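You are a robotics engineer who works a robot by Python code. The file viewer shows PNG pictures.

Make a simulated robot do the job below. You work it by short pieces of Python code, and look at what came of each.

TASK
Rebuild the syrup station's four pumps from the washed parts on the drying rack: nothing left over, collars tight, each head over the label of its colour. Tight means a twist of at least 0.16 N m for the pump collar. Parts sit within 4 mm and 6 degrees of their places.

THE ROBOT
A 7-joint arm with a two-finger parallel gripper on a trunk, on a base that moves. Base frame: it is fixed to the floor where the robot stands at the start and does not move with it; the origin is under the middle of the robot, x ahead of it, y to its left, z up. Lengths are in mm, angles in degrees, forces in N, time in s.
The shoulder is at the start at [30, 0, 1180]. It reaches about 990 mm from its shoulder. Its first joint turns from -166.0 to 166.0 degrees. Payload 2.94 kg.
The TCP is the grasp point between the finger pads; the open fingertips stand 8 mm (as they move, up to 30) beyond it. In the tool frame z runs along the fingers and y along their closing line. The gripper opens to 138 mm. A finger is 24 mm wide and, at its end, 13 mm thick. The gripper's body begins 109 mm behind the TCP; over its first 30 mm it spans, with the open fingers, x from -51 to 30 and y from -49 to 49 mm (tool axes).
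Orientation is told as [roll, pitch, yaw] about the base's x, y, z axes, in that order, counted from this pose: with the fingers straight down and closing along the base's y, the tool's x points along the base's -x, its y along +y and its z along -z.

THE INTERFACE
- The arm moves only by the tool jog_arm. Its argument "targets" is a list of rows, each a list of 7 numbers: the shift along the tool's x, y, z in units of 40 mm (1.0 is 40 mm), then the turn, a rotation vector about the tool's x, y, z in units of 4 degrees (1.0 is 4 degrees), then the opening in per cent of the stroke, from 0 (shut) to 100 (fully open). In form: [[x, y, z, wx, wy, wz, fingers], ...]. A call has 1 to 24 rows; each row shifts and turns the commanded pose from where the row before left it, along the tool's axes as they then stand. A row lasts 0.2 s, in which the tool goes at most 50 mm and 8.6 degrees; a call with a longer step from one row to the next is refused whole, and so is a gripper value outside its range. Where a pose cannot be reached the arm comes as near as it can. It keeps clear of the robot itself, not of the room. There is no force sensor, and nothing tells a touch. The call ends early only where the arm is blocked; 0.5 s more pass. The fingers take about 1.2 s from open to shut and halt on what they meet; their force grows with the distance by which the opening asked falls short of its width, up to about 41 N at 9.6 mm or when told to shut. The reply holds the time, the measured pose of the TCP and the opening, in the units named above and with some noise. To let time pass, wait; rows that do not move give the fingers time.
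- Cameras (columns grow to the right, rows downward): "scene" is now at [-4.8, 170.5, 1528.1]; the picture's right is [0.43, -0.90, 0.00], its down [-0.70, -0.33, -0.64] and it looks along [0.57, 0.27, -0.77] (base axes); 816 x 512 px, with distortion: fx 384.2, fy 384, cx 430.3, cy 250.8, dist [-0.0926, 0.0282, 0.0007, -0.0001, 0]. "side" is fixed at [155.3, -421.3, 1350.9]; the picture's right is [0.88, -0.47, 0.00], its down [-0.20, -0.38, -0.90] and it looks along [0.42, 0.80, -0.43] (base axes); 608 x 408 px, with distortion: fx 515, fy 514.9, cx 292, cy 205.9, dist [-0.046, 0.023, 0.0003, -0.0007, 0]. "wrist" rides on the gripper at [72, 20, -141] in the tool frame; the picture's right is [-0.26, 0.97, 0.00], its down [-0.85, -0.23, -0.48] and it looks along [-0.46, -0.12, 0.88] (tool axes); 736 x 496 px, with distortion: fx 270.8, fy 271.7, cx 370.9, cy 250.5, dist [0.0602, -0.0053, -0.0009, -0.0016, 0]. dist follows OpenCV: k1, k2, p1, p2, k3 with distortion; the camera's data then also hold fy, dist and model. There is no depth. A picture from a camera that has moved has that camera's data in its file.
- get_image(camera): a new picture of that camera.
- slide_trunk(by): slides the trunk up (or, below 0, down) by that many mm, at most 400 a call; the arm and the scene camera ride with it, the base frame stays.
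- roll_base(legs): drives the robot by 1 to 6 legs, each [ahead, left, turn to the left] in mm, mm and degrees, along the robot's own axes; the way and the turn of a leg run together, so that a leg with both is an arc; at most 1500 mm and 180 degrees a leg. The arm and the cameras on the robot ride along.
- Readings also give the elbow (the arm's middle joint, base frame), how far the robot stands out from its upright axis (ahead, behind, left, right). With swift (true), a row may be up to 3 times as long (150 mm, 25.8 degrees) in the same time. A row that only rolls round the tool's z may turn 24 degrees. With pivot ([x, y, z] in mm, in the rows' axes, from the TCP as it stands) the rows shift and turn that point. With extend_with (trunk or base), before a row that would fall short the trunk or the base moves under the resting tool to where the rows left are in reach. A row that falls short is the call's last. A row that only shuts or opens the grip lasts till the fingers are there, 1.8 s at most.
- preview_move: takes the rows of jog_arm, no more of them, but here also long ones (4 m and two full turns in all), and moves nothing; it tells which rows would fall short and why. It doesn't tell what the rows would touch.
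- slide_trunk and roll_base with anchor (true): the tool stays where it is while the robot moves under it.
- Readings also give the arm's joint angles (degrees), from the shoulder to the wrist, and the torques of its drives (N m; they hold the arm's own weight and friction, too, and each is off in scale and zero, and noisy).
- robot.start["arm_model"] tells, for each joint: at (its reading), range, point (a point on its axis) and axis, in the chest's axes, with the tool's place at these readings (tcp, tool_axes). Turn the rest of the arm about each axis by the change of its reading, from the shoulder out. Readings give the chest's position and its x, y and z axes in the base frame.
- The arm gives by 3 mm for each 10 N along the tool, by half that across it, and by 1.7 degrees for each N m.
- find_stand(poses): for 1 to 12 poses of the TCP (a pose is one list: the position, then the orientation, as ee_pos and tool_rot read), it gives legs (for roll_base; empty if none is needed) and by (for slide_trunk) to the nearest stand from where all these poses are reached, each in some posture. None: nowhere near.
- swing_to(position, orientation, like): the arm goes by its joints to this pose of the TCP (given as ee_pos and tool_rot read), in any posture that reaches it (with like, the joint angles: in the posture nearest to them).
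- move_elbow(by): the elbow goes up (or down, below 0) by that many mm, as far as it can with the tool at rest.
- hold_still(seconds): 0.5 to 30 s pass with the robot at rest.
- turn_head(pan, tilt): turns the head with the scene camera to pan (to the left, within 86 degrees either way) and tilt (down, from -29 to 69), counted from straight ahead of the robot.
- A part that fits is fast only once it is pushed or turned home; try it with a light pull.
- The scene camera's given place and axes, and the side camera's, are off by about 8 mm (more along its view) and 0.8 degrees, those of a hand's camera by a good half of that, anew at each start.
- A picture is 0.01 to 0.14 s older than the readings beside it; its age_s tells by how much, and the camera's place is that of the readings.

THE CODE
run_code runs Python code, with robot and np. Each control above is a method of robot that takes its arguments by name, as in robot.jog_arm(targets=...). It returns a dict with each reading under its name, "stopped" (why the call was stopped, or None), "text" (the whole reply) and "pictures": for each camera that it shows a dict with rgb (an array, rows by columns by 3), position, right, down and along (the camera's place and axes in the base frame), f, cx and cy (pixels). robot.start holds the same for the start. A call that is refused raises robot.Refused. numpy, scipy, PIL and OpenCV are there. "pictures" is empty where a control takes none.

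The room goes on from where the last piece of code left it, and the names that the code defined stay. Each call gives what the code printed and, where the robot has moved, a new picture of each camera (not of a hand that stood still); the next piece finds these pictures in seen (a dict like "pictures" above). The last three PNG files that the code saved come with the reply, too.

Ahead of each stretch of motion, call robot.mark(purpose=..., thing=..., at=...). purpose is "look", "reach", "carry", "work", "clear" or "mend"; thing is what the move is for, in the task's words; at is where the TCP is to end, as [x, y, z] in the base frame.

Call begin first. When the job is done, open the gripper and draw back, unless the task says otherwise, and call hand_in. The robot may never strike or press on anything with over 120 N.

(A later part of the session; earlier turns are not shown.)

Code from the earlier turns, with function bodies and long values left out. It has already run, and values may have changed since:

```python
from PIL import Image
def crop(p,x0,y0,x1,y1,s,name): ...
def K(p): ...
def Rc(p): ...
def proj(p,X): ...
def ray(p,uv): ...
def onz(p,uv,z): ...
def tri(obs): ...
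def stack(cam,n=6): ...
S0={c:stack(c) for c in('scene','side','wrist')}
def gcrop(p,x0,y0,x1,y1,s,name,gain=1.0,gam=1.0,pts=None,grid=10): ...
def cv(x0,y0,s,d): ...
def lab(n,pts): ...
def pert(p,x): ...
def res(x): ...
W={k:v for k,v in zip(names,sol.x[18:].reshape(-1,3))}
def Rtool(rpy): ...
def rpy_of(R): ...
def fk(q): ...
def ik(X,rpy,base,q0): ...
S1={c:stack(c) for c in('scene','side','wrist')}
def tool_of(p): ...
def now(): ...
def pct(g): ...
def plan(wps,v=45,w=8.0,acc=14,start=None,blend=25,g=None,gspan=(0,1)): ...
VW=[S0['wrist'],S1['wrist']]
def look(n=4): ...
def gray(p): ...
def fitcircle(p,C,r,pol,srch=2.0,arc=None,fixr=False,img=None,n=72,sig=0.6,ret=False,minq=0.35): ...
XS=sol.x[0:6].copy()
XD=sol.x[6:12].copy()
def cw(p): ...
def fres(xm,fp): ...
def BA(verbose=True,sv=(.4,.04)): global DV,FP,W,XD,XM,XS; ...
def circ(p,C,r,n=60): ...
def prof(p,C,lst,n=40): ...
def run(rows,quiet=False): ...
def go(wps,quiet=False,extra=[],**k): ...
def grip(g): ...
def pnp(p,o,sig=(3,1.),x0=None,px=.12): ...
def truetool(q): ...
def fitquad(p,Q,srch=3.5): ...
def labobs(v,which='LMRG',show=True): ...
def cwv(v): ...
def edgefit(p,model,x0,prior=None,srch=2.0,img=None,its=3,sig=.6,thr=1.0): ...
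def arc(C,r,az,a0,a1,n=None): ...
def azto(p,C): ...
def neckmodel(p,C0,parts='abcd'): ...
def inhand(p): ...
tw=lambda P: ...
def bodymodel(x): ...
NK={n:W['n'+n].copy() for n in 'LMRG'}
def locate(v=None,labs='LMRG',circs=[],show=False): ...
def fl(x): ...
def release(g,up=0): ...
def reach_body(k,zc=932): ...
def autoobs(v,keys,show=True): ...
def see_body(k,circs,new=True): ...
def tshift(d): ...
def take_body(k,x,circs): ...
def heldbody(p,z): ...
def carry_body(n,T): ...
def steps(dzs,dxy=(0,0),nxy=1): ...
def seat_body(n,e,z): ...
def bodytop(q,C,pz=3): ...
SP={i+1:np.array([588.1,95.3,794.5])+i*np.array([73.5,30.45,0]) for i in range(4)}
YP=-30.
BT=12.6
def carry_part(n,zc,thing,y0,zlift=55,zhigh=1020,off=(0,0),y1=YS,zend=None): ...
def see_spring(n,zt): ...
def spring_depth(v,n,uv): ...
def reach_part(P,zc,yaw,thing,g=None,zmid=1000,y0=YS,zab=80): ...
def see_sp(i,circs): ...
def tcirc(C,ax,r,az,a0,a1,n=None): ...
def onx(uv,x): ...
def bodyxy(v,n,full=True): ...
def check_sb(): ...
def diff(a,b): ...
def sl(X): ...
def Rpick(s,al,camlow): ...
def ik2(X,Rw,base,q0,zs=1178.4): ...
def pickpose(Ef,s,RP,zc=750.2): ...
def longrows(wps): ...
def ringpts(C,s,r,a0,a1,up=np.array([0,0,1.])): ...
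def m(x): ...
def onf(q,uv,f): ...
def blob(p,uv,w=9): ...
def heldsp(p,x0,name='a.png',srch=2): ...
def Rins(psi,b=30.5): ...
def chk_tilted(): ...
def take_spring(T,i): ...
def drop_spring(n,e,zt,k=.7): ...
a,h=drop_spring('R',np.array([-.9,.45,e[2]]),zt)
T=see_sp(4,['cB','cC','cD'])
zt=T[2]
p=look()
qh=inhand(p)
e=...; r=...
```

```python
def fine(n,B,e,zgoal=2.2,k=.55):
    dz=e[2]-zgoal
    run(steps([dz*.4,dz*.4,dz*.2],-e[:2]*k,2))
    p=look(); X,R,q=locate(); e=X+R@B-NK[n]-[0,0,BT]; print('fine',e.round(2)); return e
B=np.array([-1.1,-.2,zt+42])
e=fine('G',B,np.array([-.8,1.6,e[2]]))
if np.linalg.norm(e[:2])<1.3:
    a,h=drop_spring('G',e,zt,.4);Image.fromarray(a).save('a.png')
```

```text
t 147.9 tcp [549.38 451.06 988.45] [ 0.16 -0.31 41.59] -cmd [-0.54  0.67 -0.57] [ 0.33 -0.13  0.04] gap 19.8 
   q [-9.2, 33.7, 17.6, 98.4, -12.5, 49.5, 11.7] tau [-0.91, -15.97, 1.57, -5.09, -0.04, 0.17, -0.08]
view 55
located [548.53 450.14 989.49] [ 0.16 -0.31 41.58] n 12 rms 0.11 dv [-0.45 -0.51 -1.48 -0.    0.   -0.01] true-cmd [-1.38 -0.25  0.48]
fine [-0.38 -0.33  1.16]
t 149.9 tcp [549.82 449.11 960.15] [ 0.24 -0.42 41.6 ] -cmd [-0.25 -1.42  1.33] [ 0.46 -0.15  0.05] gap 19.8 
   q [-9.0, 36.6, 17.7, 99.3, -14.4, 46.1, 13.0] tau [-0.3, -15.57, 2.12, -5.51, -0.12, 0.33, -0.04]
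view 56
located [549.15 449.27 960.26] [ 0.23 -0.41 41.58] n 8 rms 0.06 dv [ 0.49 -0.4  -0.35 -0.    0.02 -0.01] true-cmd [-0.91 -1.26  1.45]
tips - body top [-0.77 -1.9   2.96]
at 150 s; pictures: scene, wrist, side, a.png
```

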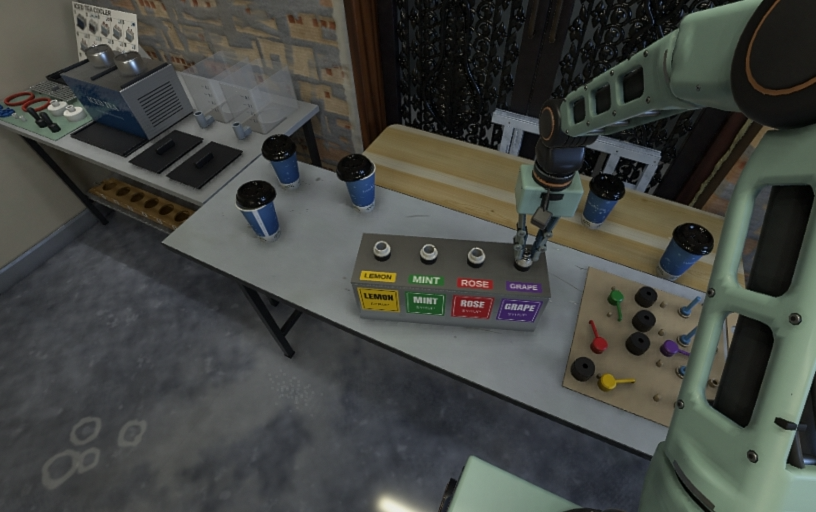

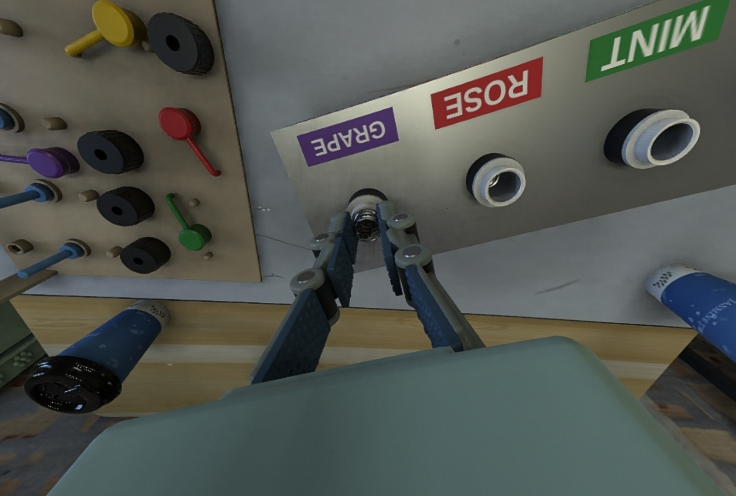

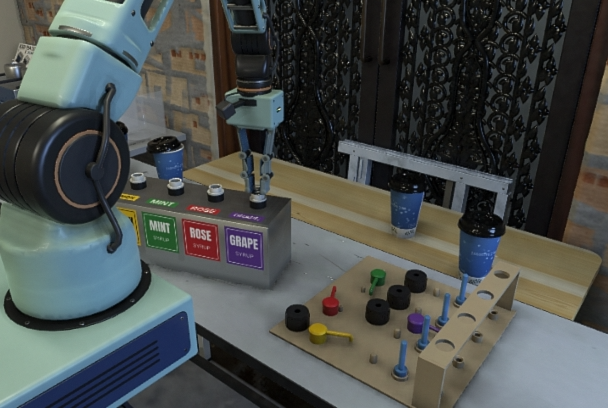

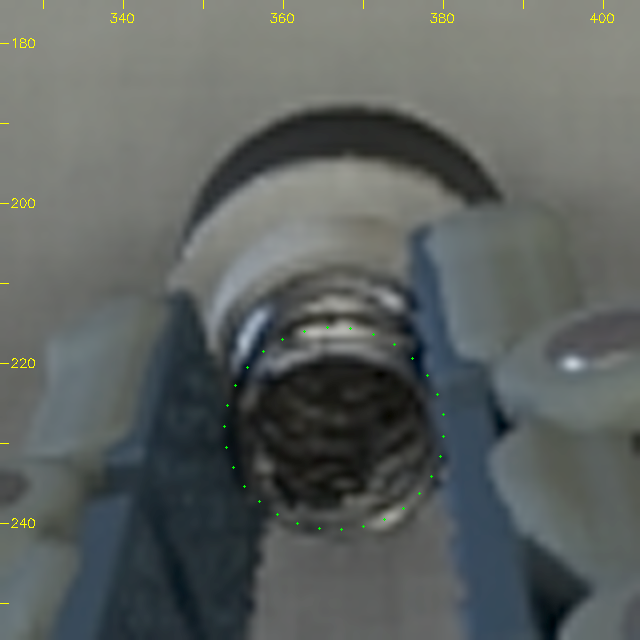

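```python
robot.mark(purpose='clear',thing='spring',at=[549,450,960])
r=run(grip(pct(30)),quiet=True)
p=look();a=gcrop(p,325,175,405,255,7,None,gam=.6);Image.fromarray(a).save('b.png')
def blue(p): I=p['rgb'].astype(float); return I[...,2]-I[...,0]
for v,k in ((47,'p1'),(47,'p2'),(52,'p2'),(52,'p3'),(54,'p3'),(54,'p4'),(18,'p3'),(18,'p4'),(10,'p1'),(10,'p2')):
    q=cwv(v);C=W[k];az=azto(q,C)
    def m(x):
        T=np.array([x[0],x[1],821.]); return [(arc(T,x[2],az,100,260),T,-1)]
    x,e,pts=edgefit(q,m,np.r_[C[:2],4.4],img=blue(q),prior=np.array([5,5,.1]));print(v,k,(x[:2]-C[:2]).round(2),x[2].round(2),round(e,2))
q=cwv(47);C=W['p1']
gcrop(VW[47],30,155,180,235,9,'a.png',gam=.6,pts=np.vstack([circ(q,[C[0],C[1],z],r_,30) for z,r_ in((821,4.5),(764,10),(752.4,10),(764,4.5))]))
qs=pert(S1['scene'],XS);qd=pert(S0['side'],XD)
print(tri([(qs,(675.5,231.5)),(qd,(481.5,220)),(cwv(54),(92,366))]))
print('cup base',onz(qs,(653,266),748.5),onz(cwv(52),(487,266),748.5))
```

```text
view 57
47 p1 [ 0.14 -0.37] 4.41 0.24
47 p2 [ 0.72 -0.42] 4.63 0.15
52 p2 [ 0.46 -1.14] 4.36 0.16
52 p3 [ 1.12 -0.48] 4.75 0.21
54 p3 [ 1.21 -0.06] 4.39 0.08
54 p4 [ 0.83 -0.16] 4.37 0.11
18 p3 [ 1.11 -0.29] 4.47 0.1
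18 p4 [ 0.6 -0.2] 4.63 0.15
10 p1 [0.13 0.51] 4.55 0.14
10 p2 [ 0.88 -0.16] 4.51 0.1
(array([948.91761518, 223.43580935, 867.18543934]), [array([ 0.2, -0.8]), array([-0.3,  0.6]), array([-0.4, -0.4])])
cup base [931.22066243 216.52981414 748.5       ] [929.28459885 224.06057301 748.5       ]
at 151 s; pictures: scene, wrist, side, b.png, a.png
```

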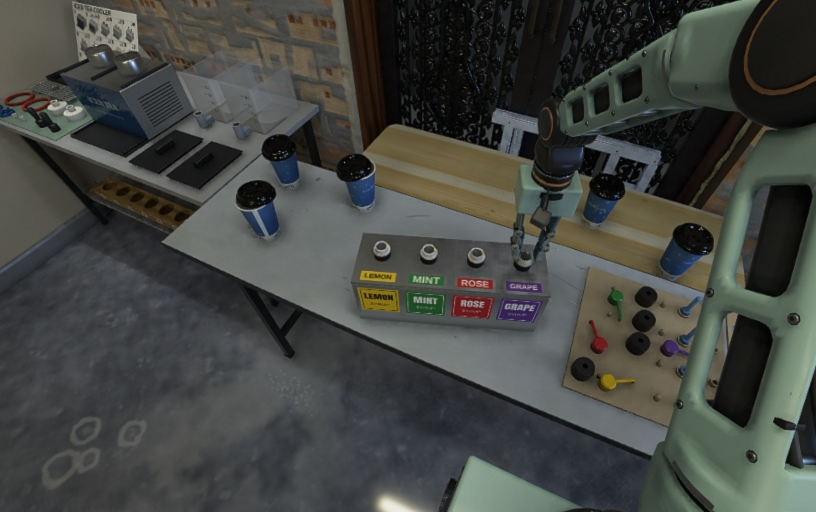

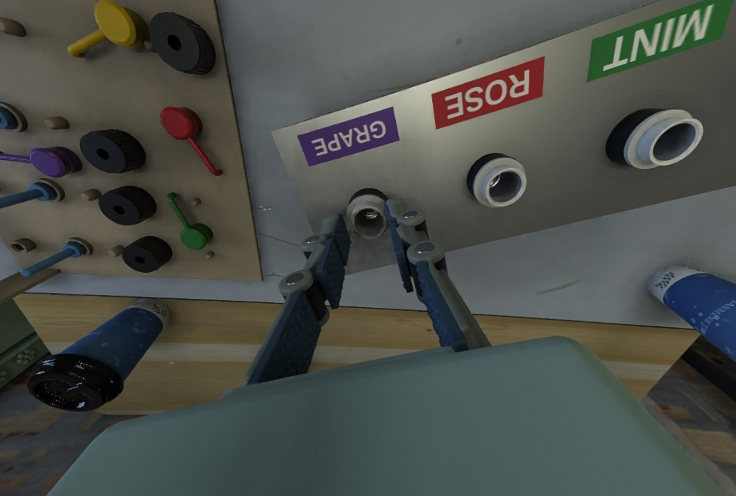

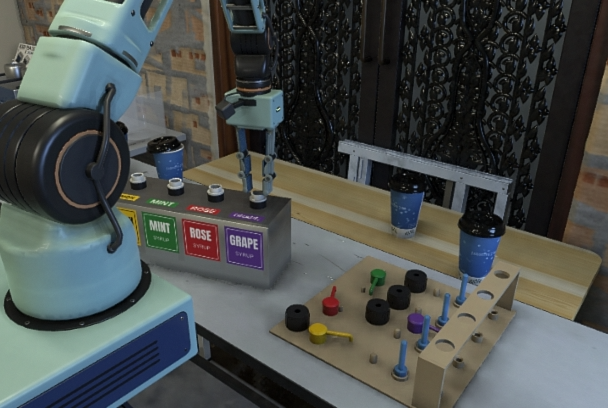

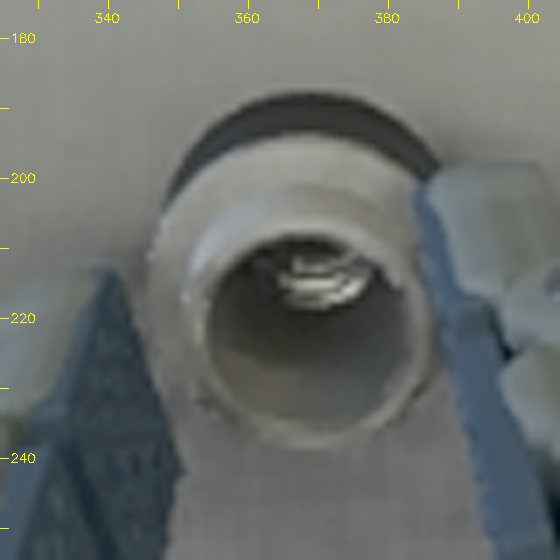

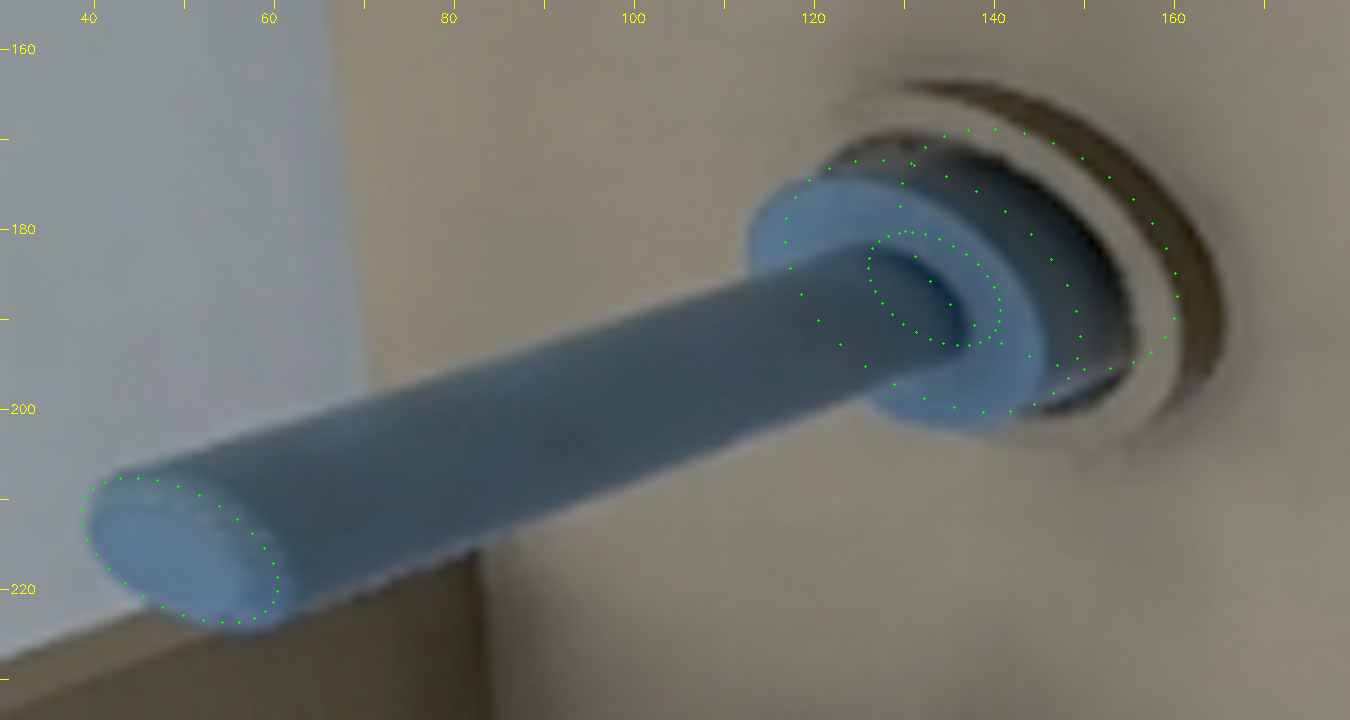

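```python
PS={1:np.array([606.7,48.5,821.3]),2:np.array([680.5,78.9,821.3]),3:np.array([754.4,109.6,821.3]),4:np.array([828.4,140.1,821.3])}
YQ=-45.
def fitpiston(p,T0,free=False):
    qh=inhand(p)
    def m(x):
        T=np.array([x[0],x[1],T0[2]]);ax=np.array([x[2],x[3],1.]);H=T+ax*53.5;az=azto(qh,T)
        return [(arc(T+ax*1.2,4.75,az,95,265),T,-1),(arc(H,10.05,az,-115,115),H,-1) if False else (arc(H+ax*7.5,10.05,az,-80,80),H,-1)]
    return qh
def see_ps(i,circs=['cA','cB','cC','cD']):
    p=look(); X,R,q=locate(labs='',circs=circs); T=R.T@(PS[i]-X);print('piston in tool',T.round(2))
    P=PS[i];gcrop(p,325,175,405,255,10,'a.png',gam=.7,pts=np.vstack([circ(q,P-[0,0,1.2],4.75,20),circ(q,P-[0,0,53.5],10,30)])); return T
reach_part(PS[1]+[-1,0,0],833,YQ,'piston',g=26)
T=see_ps(1)
```

```text
t 154.7 tcp [606.09  47.91 831.94] [  0.43   0.01 -44.87] -cmd [ 0.39 -0.59 -1.06] [ 0.31 -0.3   0.13] gap 25.9 
   q [25.5, 43.2, -2.9, 115.8, 6.6, 20.9, 32.2] tau [-0.76, -15.06, 0.05, -2.56, 0.05, 0.14, -0.13]
view 58
located [605.68  47.36 832.27] [  0.43   0.01 -44.88] n 2 rms 0.04 dv [-0.62  0.39 -0.17  0.    0.   -0.01] true-cmd [-0.02 -1.14 -0.73]
piston in tool [ 0.08  1.45 10.98]
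at 155 s; pictures: scene, wrist, side, a.png
```

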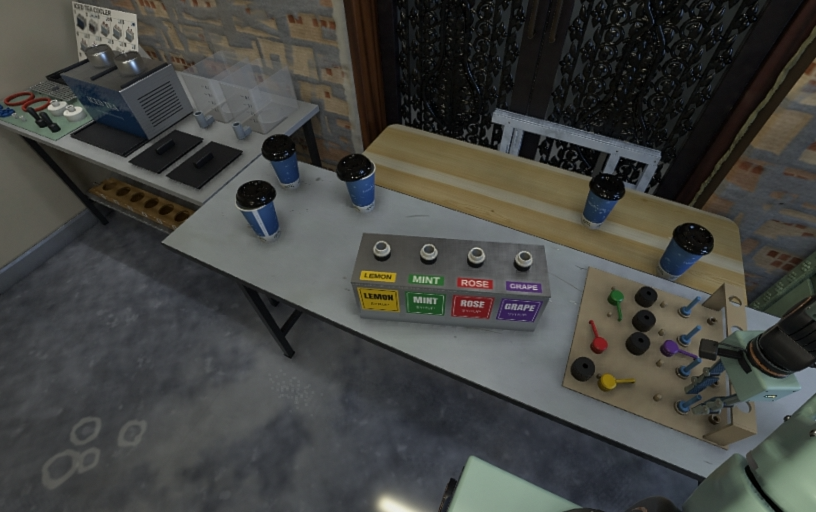

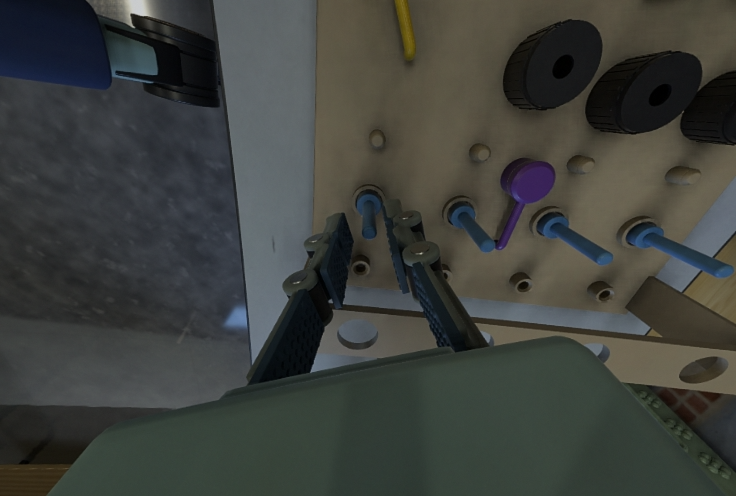

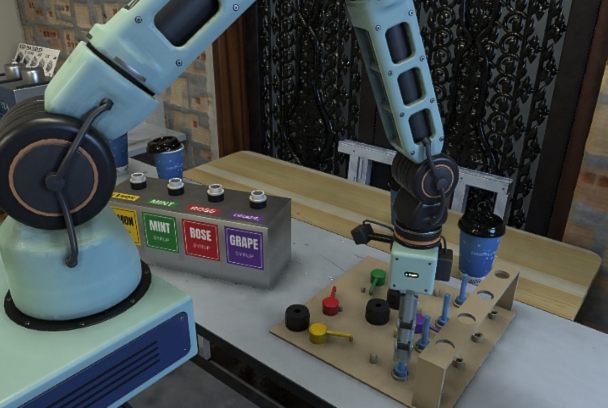

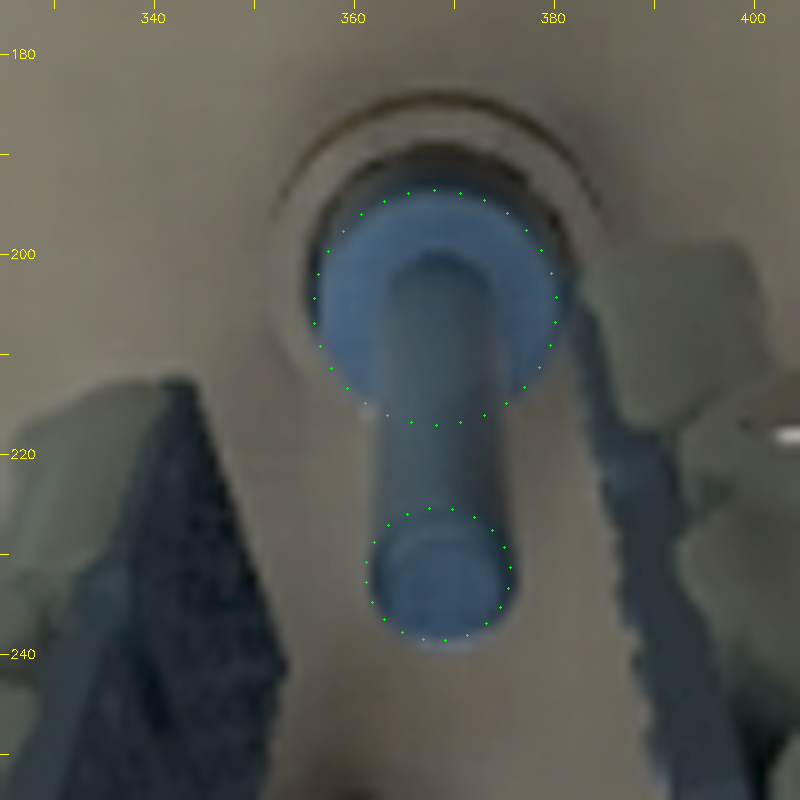

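```python
def heldps(p,zt,x0=(0,0),name='a.png',extra=None):
    qh=inhand(p)
    def m(x):
        T=np.array([x[0],x[1],zt]);ax=np.array([x[2],x[3],1.]);H=T+ax*53.5;az=azto(qh,T)
        return [(arc(T+ax*1.2,4.75,az,125,235),T,-1),(arc(H,10.05,az,-75,40),H,-1),(arc(H,4.75,az,-70,70),H,1)]
    I=p['rgb'].astype(float)
    x,e,pts=edgefit(qh,m,np.r_[x0,0,0],img=I[...,2]-.5*I[...,0],prior=np.array([3,3,.05,.03]),srch=2,thr=.7)
    B=np.array([x[0]+69*x[2],x[1]+69*x[3],zt+69]);print('held piston',x.round(3),'bottom',B.round(2),round(e,2))
    P=proj(qh,np.vstack([a[0] for a in m(x)]));P=P if extra is None else np.vstack([P,extra])
    Image.fromarray(np.hstack([gcrop(p,335,170,400,250,9,None,gam=.7,pts=P),gcrop(p,335,170,400,250,9,None,gam=.7)])).save(name);return B
def take_ps(T,i):
    d=np.array([T[0]*.7,T[1]*.7,0])
    if np.linalg.norm(d)>.6: r=go([(tshift(d),YQ)],g=pct(17),extra=grip(pct(6.3)))
    else: r=run(grip(pct(6.3)))
    p=look(); X,R,q=locate(labs='',circs=['cA','cB','cC','cD']); T=R.T@(PS[i]-X); print('in tool',T.round(2))
    return T,heldps(p,T[2],(T[0],0),'b.png'),r['finger_gap']
T,B,g=take_ps(T,1)
```

```text
t 155.3 tcp [607.73  47.71 834.02] [  0.56  -0.   -44.88] -cmd [ 1.35 -1.55  1.02] [ 0.4  -0.39  0.12] gap 10.1 
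   q [25.4, 43.1, -3.0, 115.7, 6.6, 21.1, 32.4] tau [-0.6, -15.41, 0.01, -2.51, 0.0, 0.23, -0.15]
view 59
located [606.52  48.26 832.89] [  0.55   0.01 -44.89] n 2 rms 0.06 dv [-0.74 -1.46  0.47 -0.01  0.02 -0.  ] true-cmd [ 0.14 -0.99 -0.11]
in tool [ 0.04  0.19 11.59]
held piston [ 0.448 -0.579 -0.011  0.011] bottom [-0.32  0.17 80.59] 0.3
at 155 s; pictures: scene, wrist, side, b.png
```

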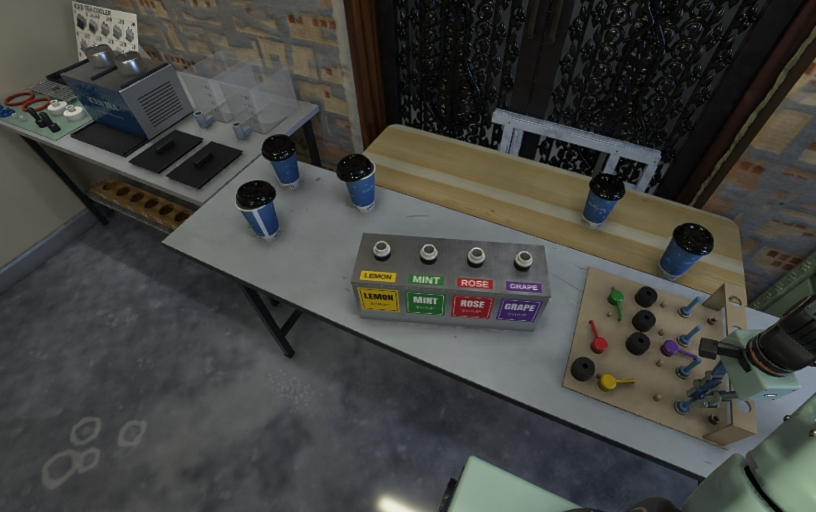

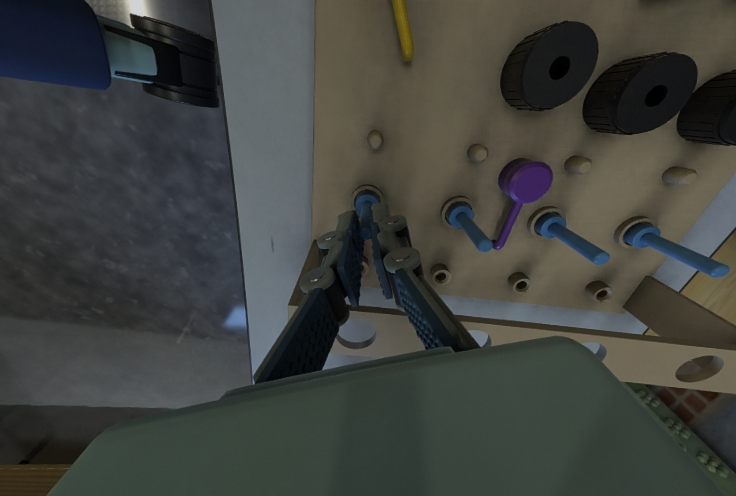

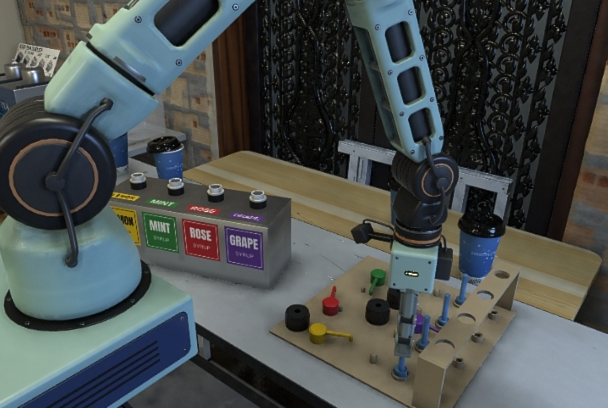

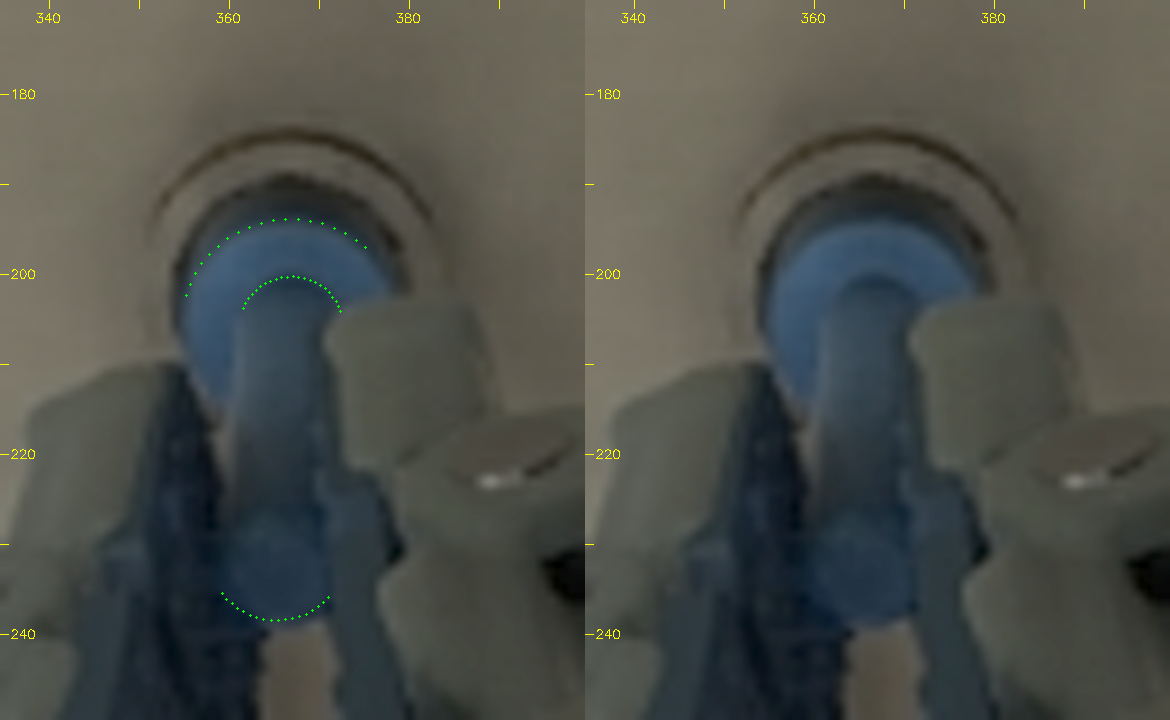

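```python
def carry_ps(n,T):
    r=carry_part(n,927.3+6.5+T[2]+69-1,'piston into its pump',YQ,zhigh=1040,off=(T[0],0),zend=979)
    p=look();X,R,q=locate();C=NK[n]+[0,0,BT]
    B=heldps(p,T[2],(T[0],0),'a.png',circ(q,C,10.6,40));e=X+R@B-C;print('piston bottom - bore',e.round(2));return B,e
B,e=carry_ps('L',T)
```

```text
t 160.3 tcp [ 357.6   666.36 1013.93] [ 0.04 -0.35 41.63] -cmd [-2.08 -0.71  0.53] [ 0.26 -0.23  0.08] gap 10.1 
   q [-36.9, 45.1, 24.3, 75.4, -19.2, 63.2, 43.0] tau [-0.53, -19.1, 2.92, -5.85, 0.03, 0.14, -0.09]
view 60
located [ 357.2   665.63 1012.92] [ 0.04 -0.34 41.63] n 16 rms 0.05 dv [-0.46 -1.07  0.56 -0.01  0.   -0.  ] true-cmd [-2.48 -1.44 -0.48]
held piston [ 1.066 -0.057 -0.005 -0.004] bottom [ 0.75 -0.3  80.59] 0.34
piston bottom - bore [-2.2  -1.18  5.02]
at 160 s; pictures: scene, wrist, side, a.png
```

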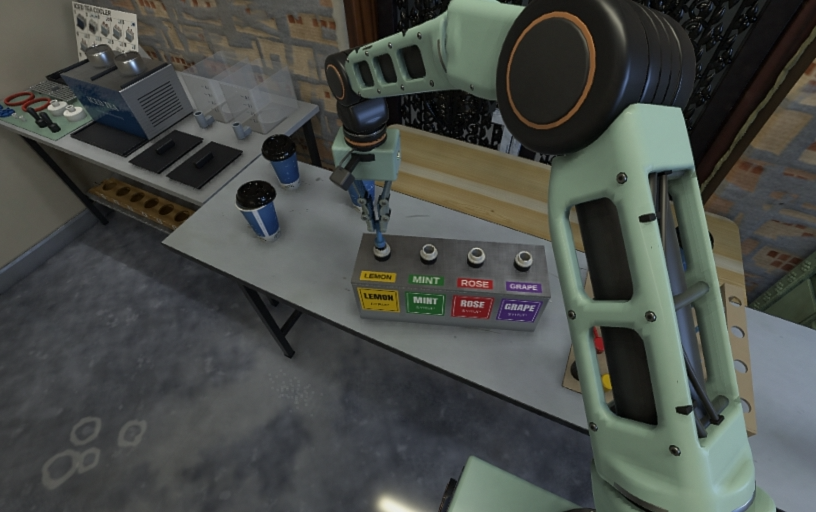

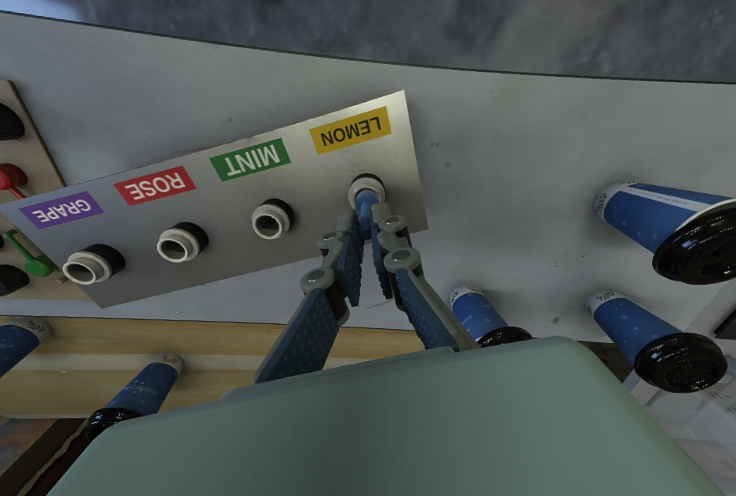

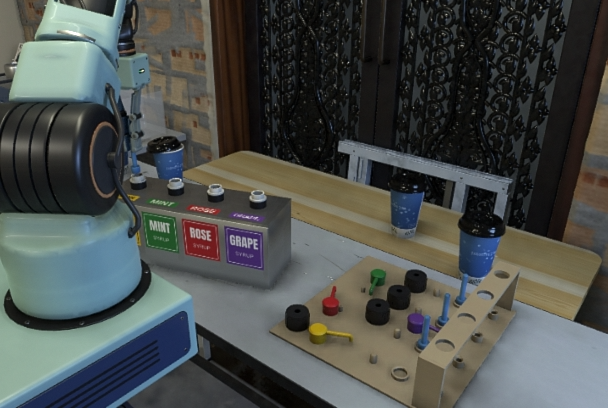

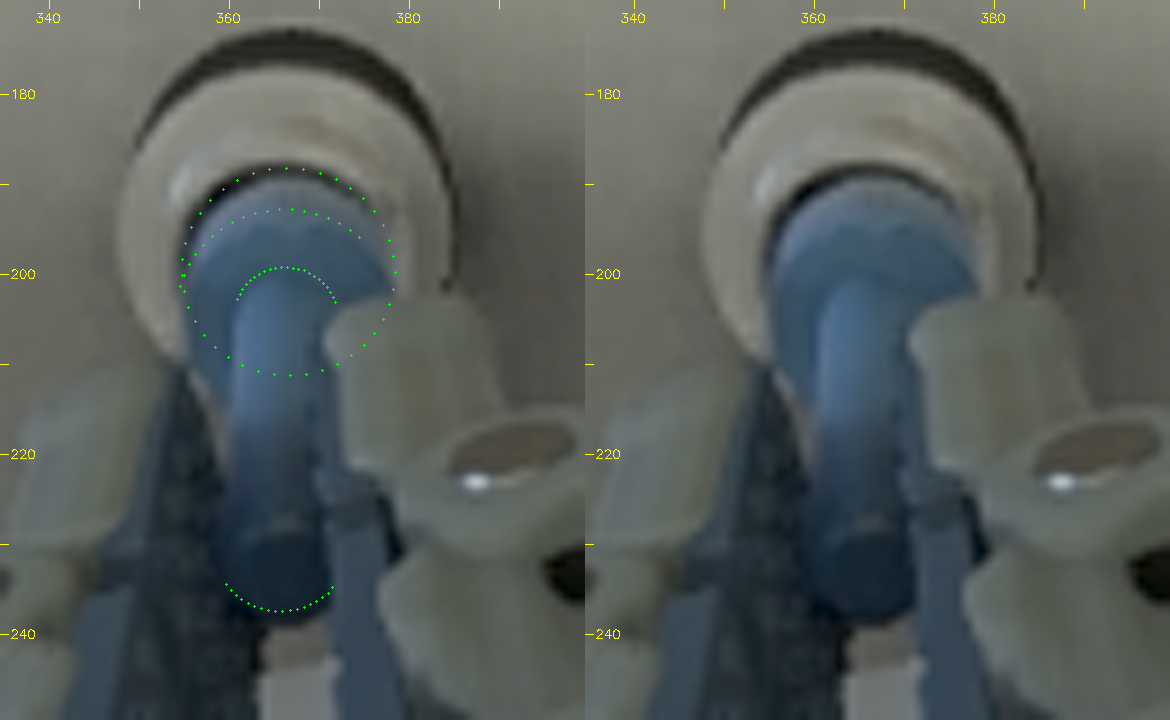

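```python
def heldps(p,zt,name='a.png',extra=None):
    qh=inhand(p);I=p['rgb'].astype(float);ch=(I[...,2]-I[...,0])/(I.sum(2)+30)*300
    def m(x):
        B=np.array([x[0],x[1],zt+68.3]);az=azto(qh,B)
        return [(arc(B,10.05,az,-85,70),B,-1)]
    x,e,pts=edgefit(qh,m,np.zeros(2),img=I[...,2]-.6*I[...,0],prior=np.array([3,3]),srch=2,thr=.7)
    B=np.array([x[0],x[1],zt+69]);print('held piston bottom',B.round(2),round(e,2))
    P=proj(qh,np.vstack([a[0] for a in m(x)]+[arc([0,0,zt+1.2],4.75,0,100,260)]));P=P if extra is None else np.vstack([P,extra])
    Image.fromarray(np.hstack([gcrop(p,335,170,400,250,9,None,gam=.7,pts=P),gcrop(p,335,170,400,250,9,None,gam=.7)])).save(name);return B
def flangexy(v,n):
    q=cwv(v);C=NK[n].copy();az=azto(q,C)
    def m(x):
        T=np.array([x[0],x[1],C[2]]);return [(arc(T,16.9,az,-55,55),T,-1)]
    x,e,pts=edgefit(q,m,C[:2]);return np.r_[x,C[2]+BT]
v=len(VW)-1;X,R=truetool(cwv(v));C=flangexy(v,'L');print((C-NK['L']).round(2))
B=heldps(VW[v],T[2],extra=circ(cwv(v),C,10.6,40));e=X+R@B-C;print(e.round(2))
for v_,n in((57,'G'),(51,'R'),(26,'L')): print(n,(flangexy(v_,n)-NK[n]).round(2),(bodyxy(v_,n)[0]-NK[n]).round(2))
```

```text
[-0.12 -0.51 12.6 ]
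held piston bottom [-0.76 -0.34 80.59] 0.17
[-0.92  0.31  5.03]
G [ 0.72 -0.7  12.6 ] [ 0.24 -0.49 12.6 ]
R [ 0.43 -0.68 12.6 ] [ 0.27 -0.74 12.6 ]
L [-0.27 -0.64 12.6 ] [-0.5 -0.7 12.6]
at 160 s; pictures: a.png
```

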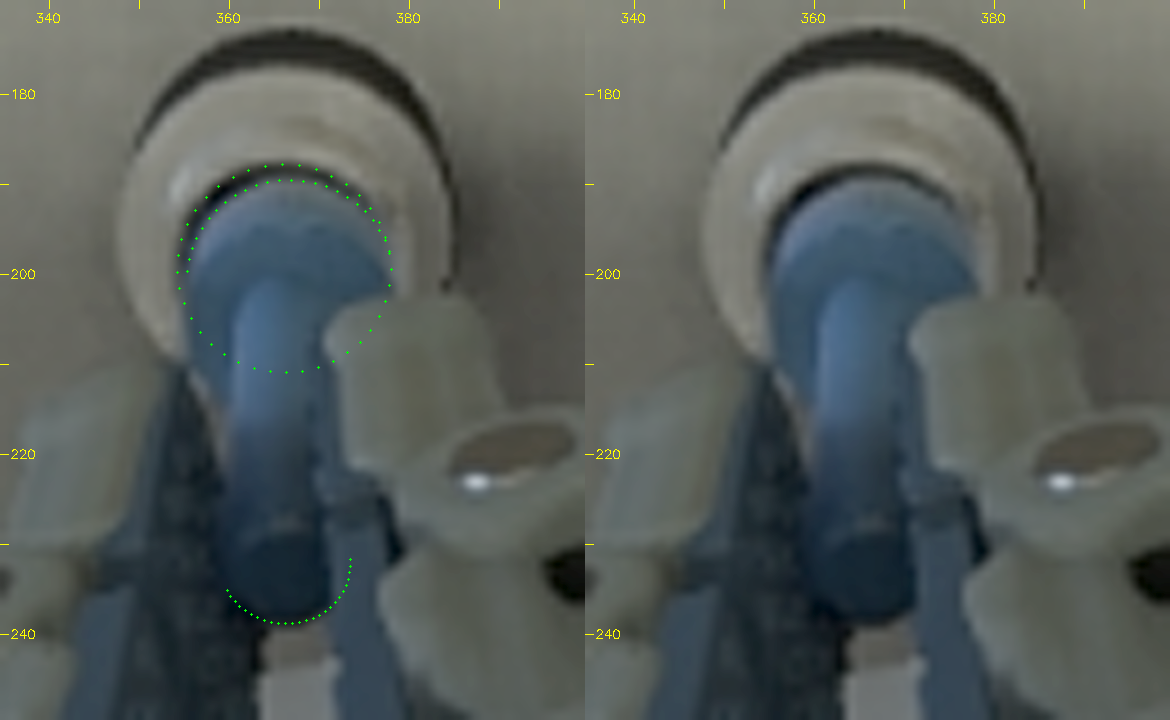

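```python
def fine(n,B,e,zgoal=2.2,k=.55):
    dz=e[2]-zgoal
    run(steps([dz*.4,dz*.4,dz*.2],-e[:2]*k,2))
    p=look(); X,R,q=locate(); C=flangexy(len(VW)-1,n); e=X+R@B-C; print('fine',e.round(2),'body',(C-NK[n])[:2].round(2)); return e
def seat_ps(n,B,e,zt):
    tot=e[2]+29+.5
    run(steps([.5,1.5,2.5,4,6,7]+[(tot-21.5)*.6,(tot-21.5)*.4],-e[:2]*.4))
    p=look(); X,R,q=locate(); h=X+R@B-NK[n]-[0,0,BT]; print('piston bottom - body top',h.round(2)); qh=inhand(p)
    gcrop(p,325,175,405,255,8,'a.png',gam=.7,pts=proj(qh,arc([0,0,zt+1.2],4.75,0,100,260))); return h
B=B+[.3,0,0];e=X+R@B-C
e=fine('L',B,e)
if np.linalg.norm(e[:2])<1.0: h=seat_ps('L',B,e,T[2])
```

```text
t 161.1 tcp [ 359.56  665.78 1011.61] [-0.   -0.4  41.64] -cmd [-0.74 -1.23  1.05] [ 0.27 -0.3   0.09] gap 10.1 
   q [-36.8, 45.2, 24.2, 75.4, -19.2, 63.1, 42.9] tau [-0.43, -18.34, 2.88, -6.45, 0.03, 0.26, -0.14]
view 61
located [ 358.53  665.7  1011.53] [ 0.05 -0.39 41.63] n 16 rms 0.05 dv [ 0.29 -0.83 -0.39 -0.02 -0.03 -0.03] true-cmd [-1.78 -1.31  0.96]
fine [0.31 0.27 3.64] body [-0.18 -0.55]
t 162.9 tcp [358.53 665.98 979.42] [-0.   -0.41 41.55] -cmd [-1.65 -0.93  1.99] [ 0.27 -0.31  0.  ] gap 10.1 
   q [-37.3, 47.6, 23.3, 76.7, -20.0, 59.3, 43.5] tau [-0.8, -19.25, 2.7, -5.66, -0.05, 0.16, -0.11]
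view 62
located [358.08 666.12 978.54] [ 0.03 -0.4  41.59] n 12 rms 0.06 dv [ 0.2  -0.7   0.61 -0.01 -0.04  0.02] true-cmd [-2.1  -0.79  1.11]
piston bottom - body top [ -0.29   0.12 -29.35]
at 163 s; pictures: scene, wrist, side, a.png
```

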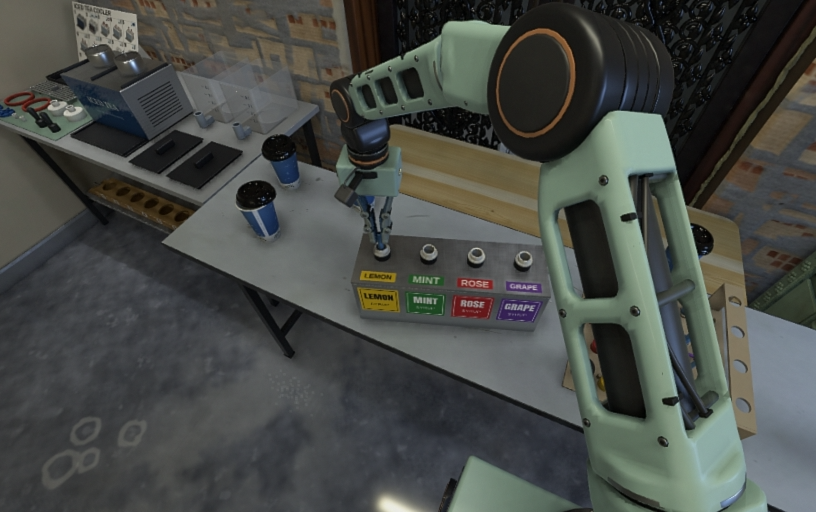

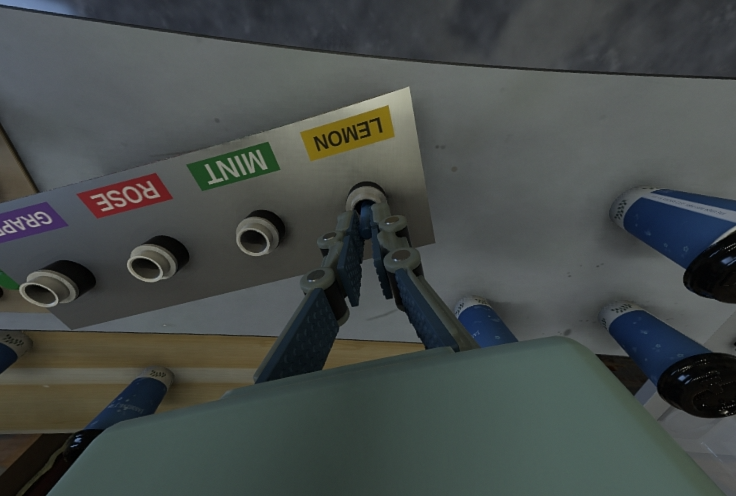

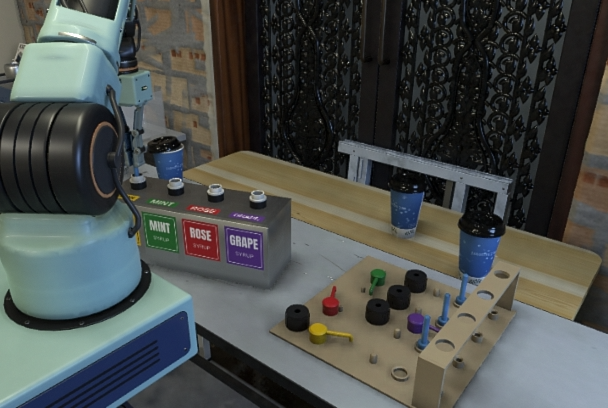

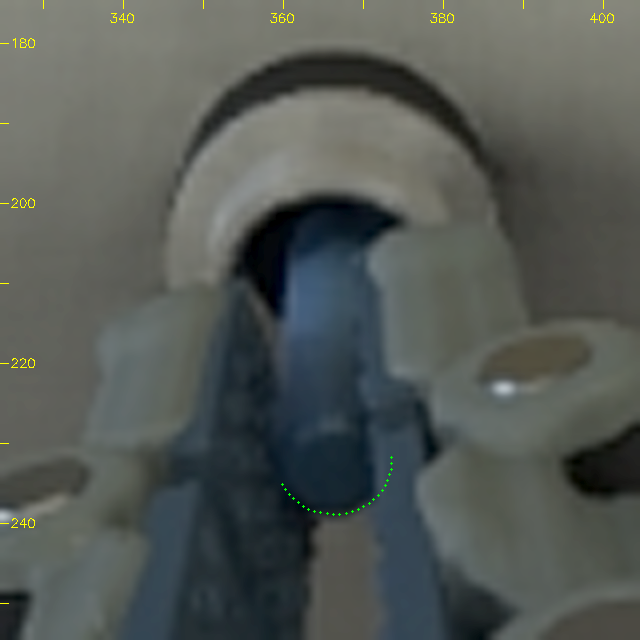

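```python
robot.mark(purpose='clear',thing='piston',at=[358,666,979])
r=run(grip(pct(26)))
def stemtop(v,n,z0=967.):
    q=cwv(v);I=q['rgb'].astype(float);C=np.r_[NK[n][:2],z0];az=azto(q,C)
    def m(x):
        T=np.array(x)-[0,0,1.2];return [(arc(T,4.75,az,95,265),T,-1)]
    x,e,pts=edgefit(q,m,C,img=I[...,2]-I[...,0],prior=np.array([.3,.3,10]),srch=3,its=4);return x,e
p=look();X,R,q=locate();x,e=stemtop(len(VW)-1,'L');print((x-NK['L']).round(2),x[2].round(1),round(e,2))
a=gcrop(p,325,175,405,255,8,None,gam=.7,pts=circ(q,x-[0,0,1.2],4.75,20));sc=stack('scene',8);qs=pert(sc,XS)
b_=gcrop(sc,362,215,402,265,13,None,gam=.7,pts=circ(qs,x-[0,0,1.2],4.75,12));Image.fromarray(np.hstack([a,b_[:640]])).save('a.png')
```

```text
t 163.7 tcp [358.54 665.92 979.54] [ 0.   -0.42 41.55] -cmd [-1.64 -0.99  2.11] [ 0.28 -0.31  0.  ] gap 26.1 
   q [-37.3, 47.6, 23.3, 76.7, -20.0, 59.3, 43.5] tau [-0.82, -18.6, 2.83, -5.92, -0.02, 0.29, -0.13]
view 63
located [358.15 666.1  978.33] [ 0.03 -0.42 41.6 ] n 12 rms 0.06 dv [ 0.21 -0.8   0.93 -0.01 -0.04  0.02] true-cmd [-2.04 -0.81  0.9 ]
[ 0.01  0.67 48.09] 962.8 0.29
at 164 s; pictures: scene, wrist, side, a.png
```

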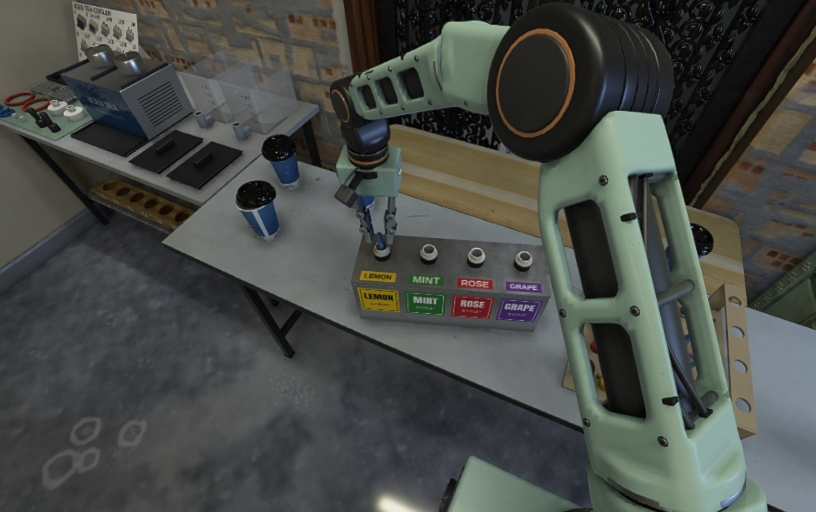

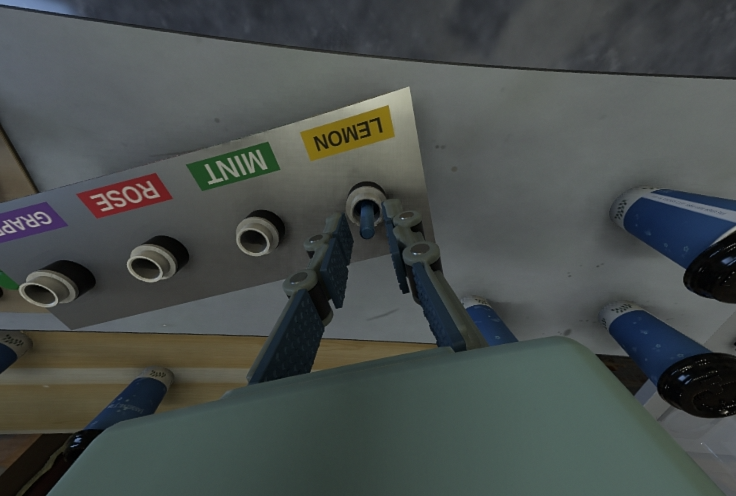

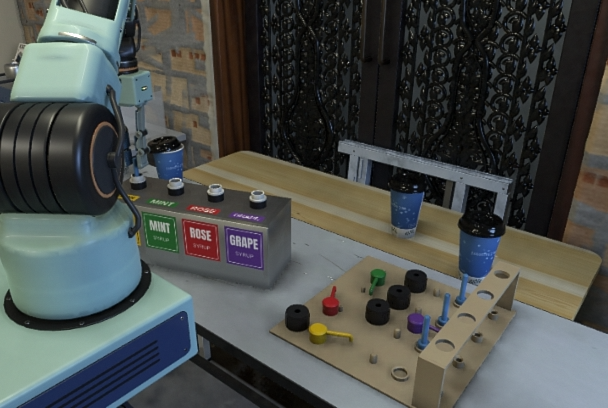

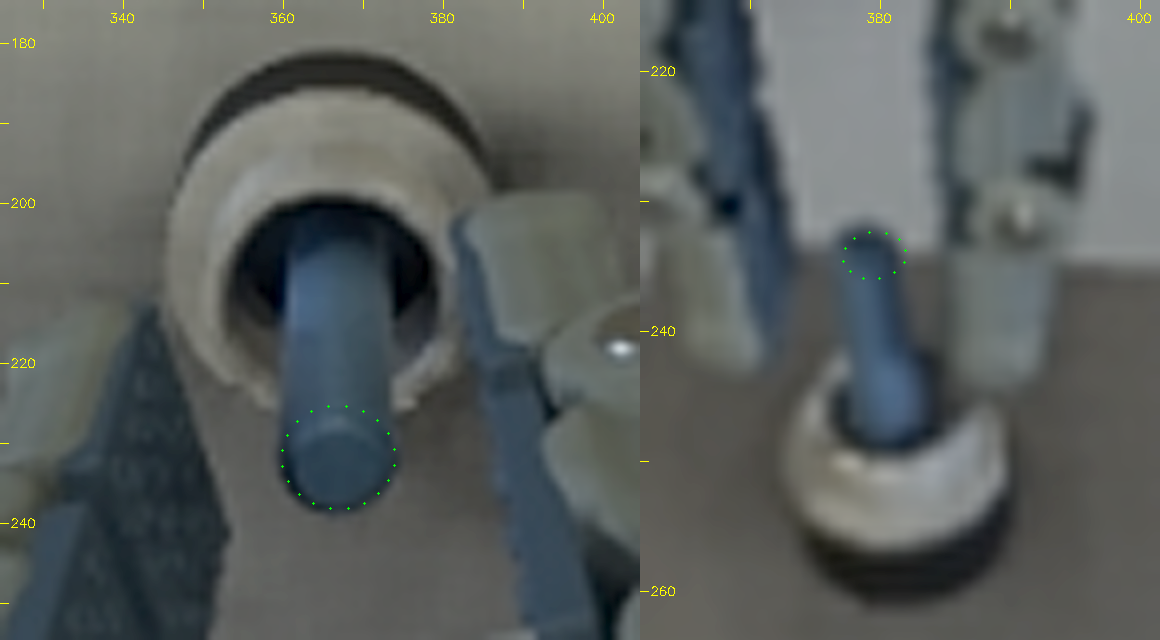

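```python
reach_part(PS[2]+[0,.7,0],833,YQ,'piston',zmid=1025)
T=see_ps(2)
```

```text
t 168.7 tcp [684.55  79.14 834.35] [  0.46  -0.08 -44.66] -cmd [ 4.05 -0.46  1.35] [ 0.27 -0.38  0.35] gap 26.1 
   q [22.6, 49.2, -0.9, 100.1, 2.0, 30.3, 40.8] tau [-0.46, -17.09, 0.4, -4.07, 0.03, 0.2, -0.14]
view 64
located [682.57  79.85 833.65] [  0.44  -0.07 -44.7 ] n 3 rms 0.09 dv [-1.26 -1.72 -0.15 -0.01  0.03 -0.03] true-cmd [2.07 0.25 0.65]
piston in tool [ 0.82 -2.23 12.33]
at 169 s; pictures: scene, wrist, side, a.png
```

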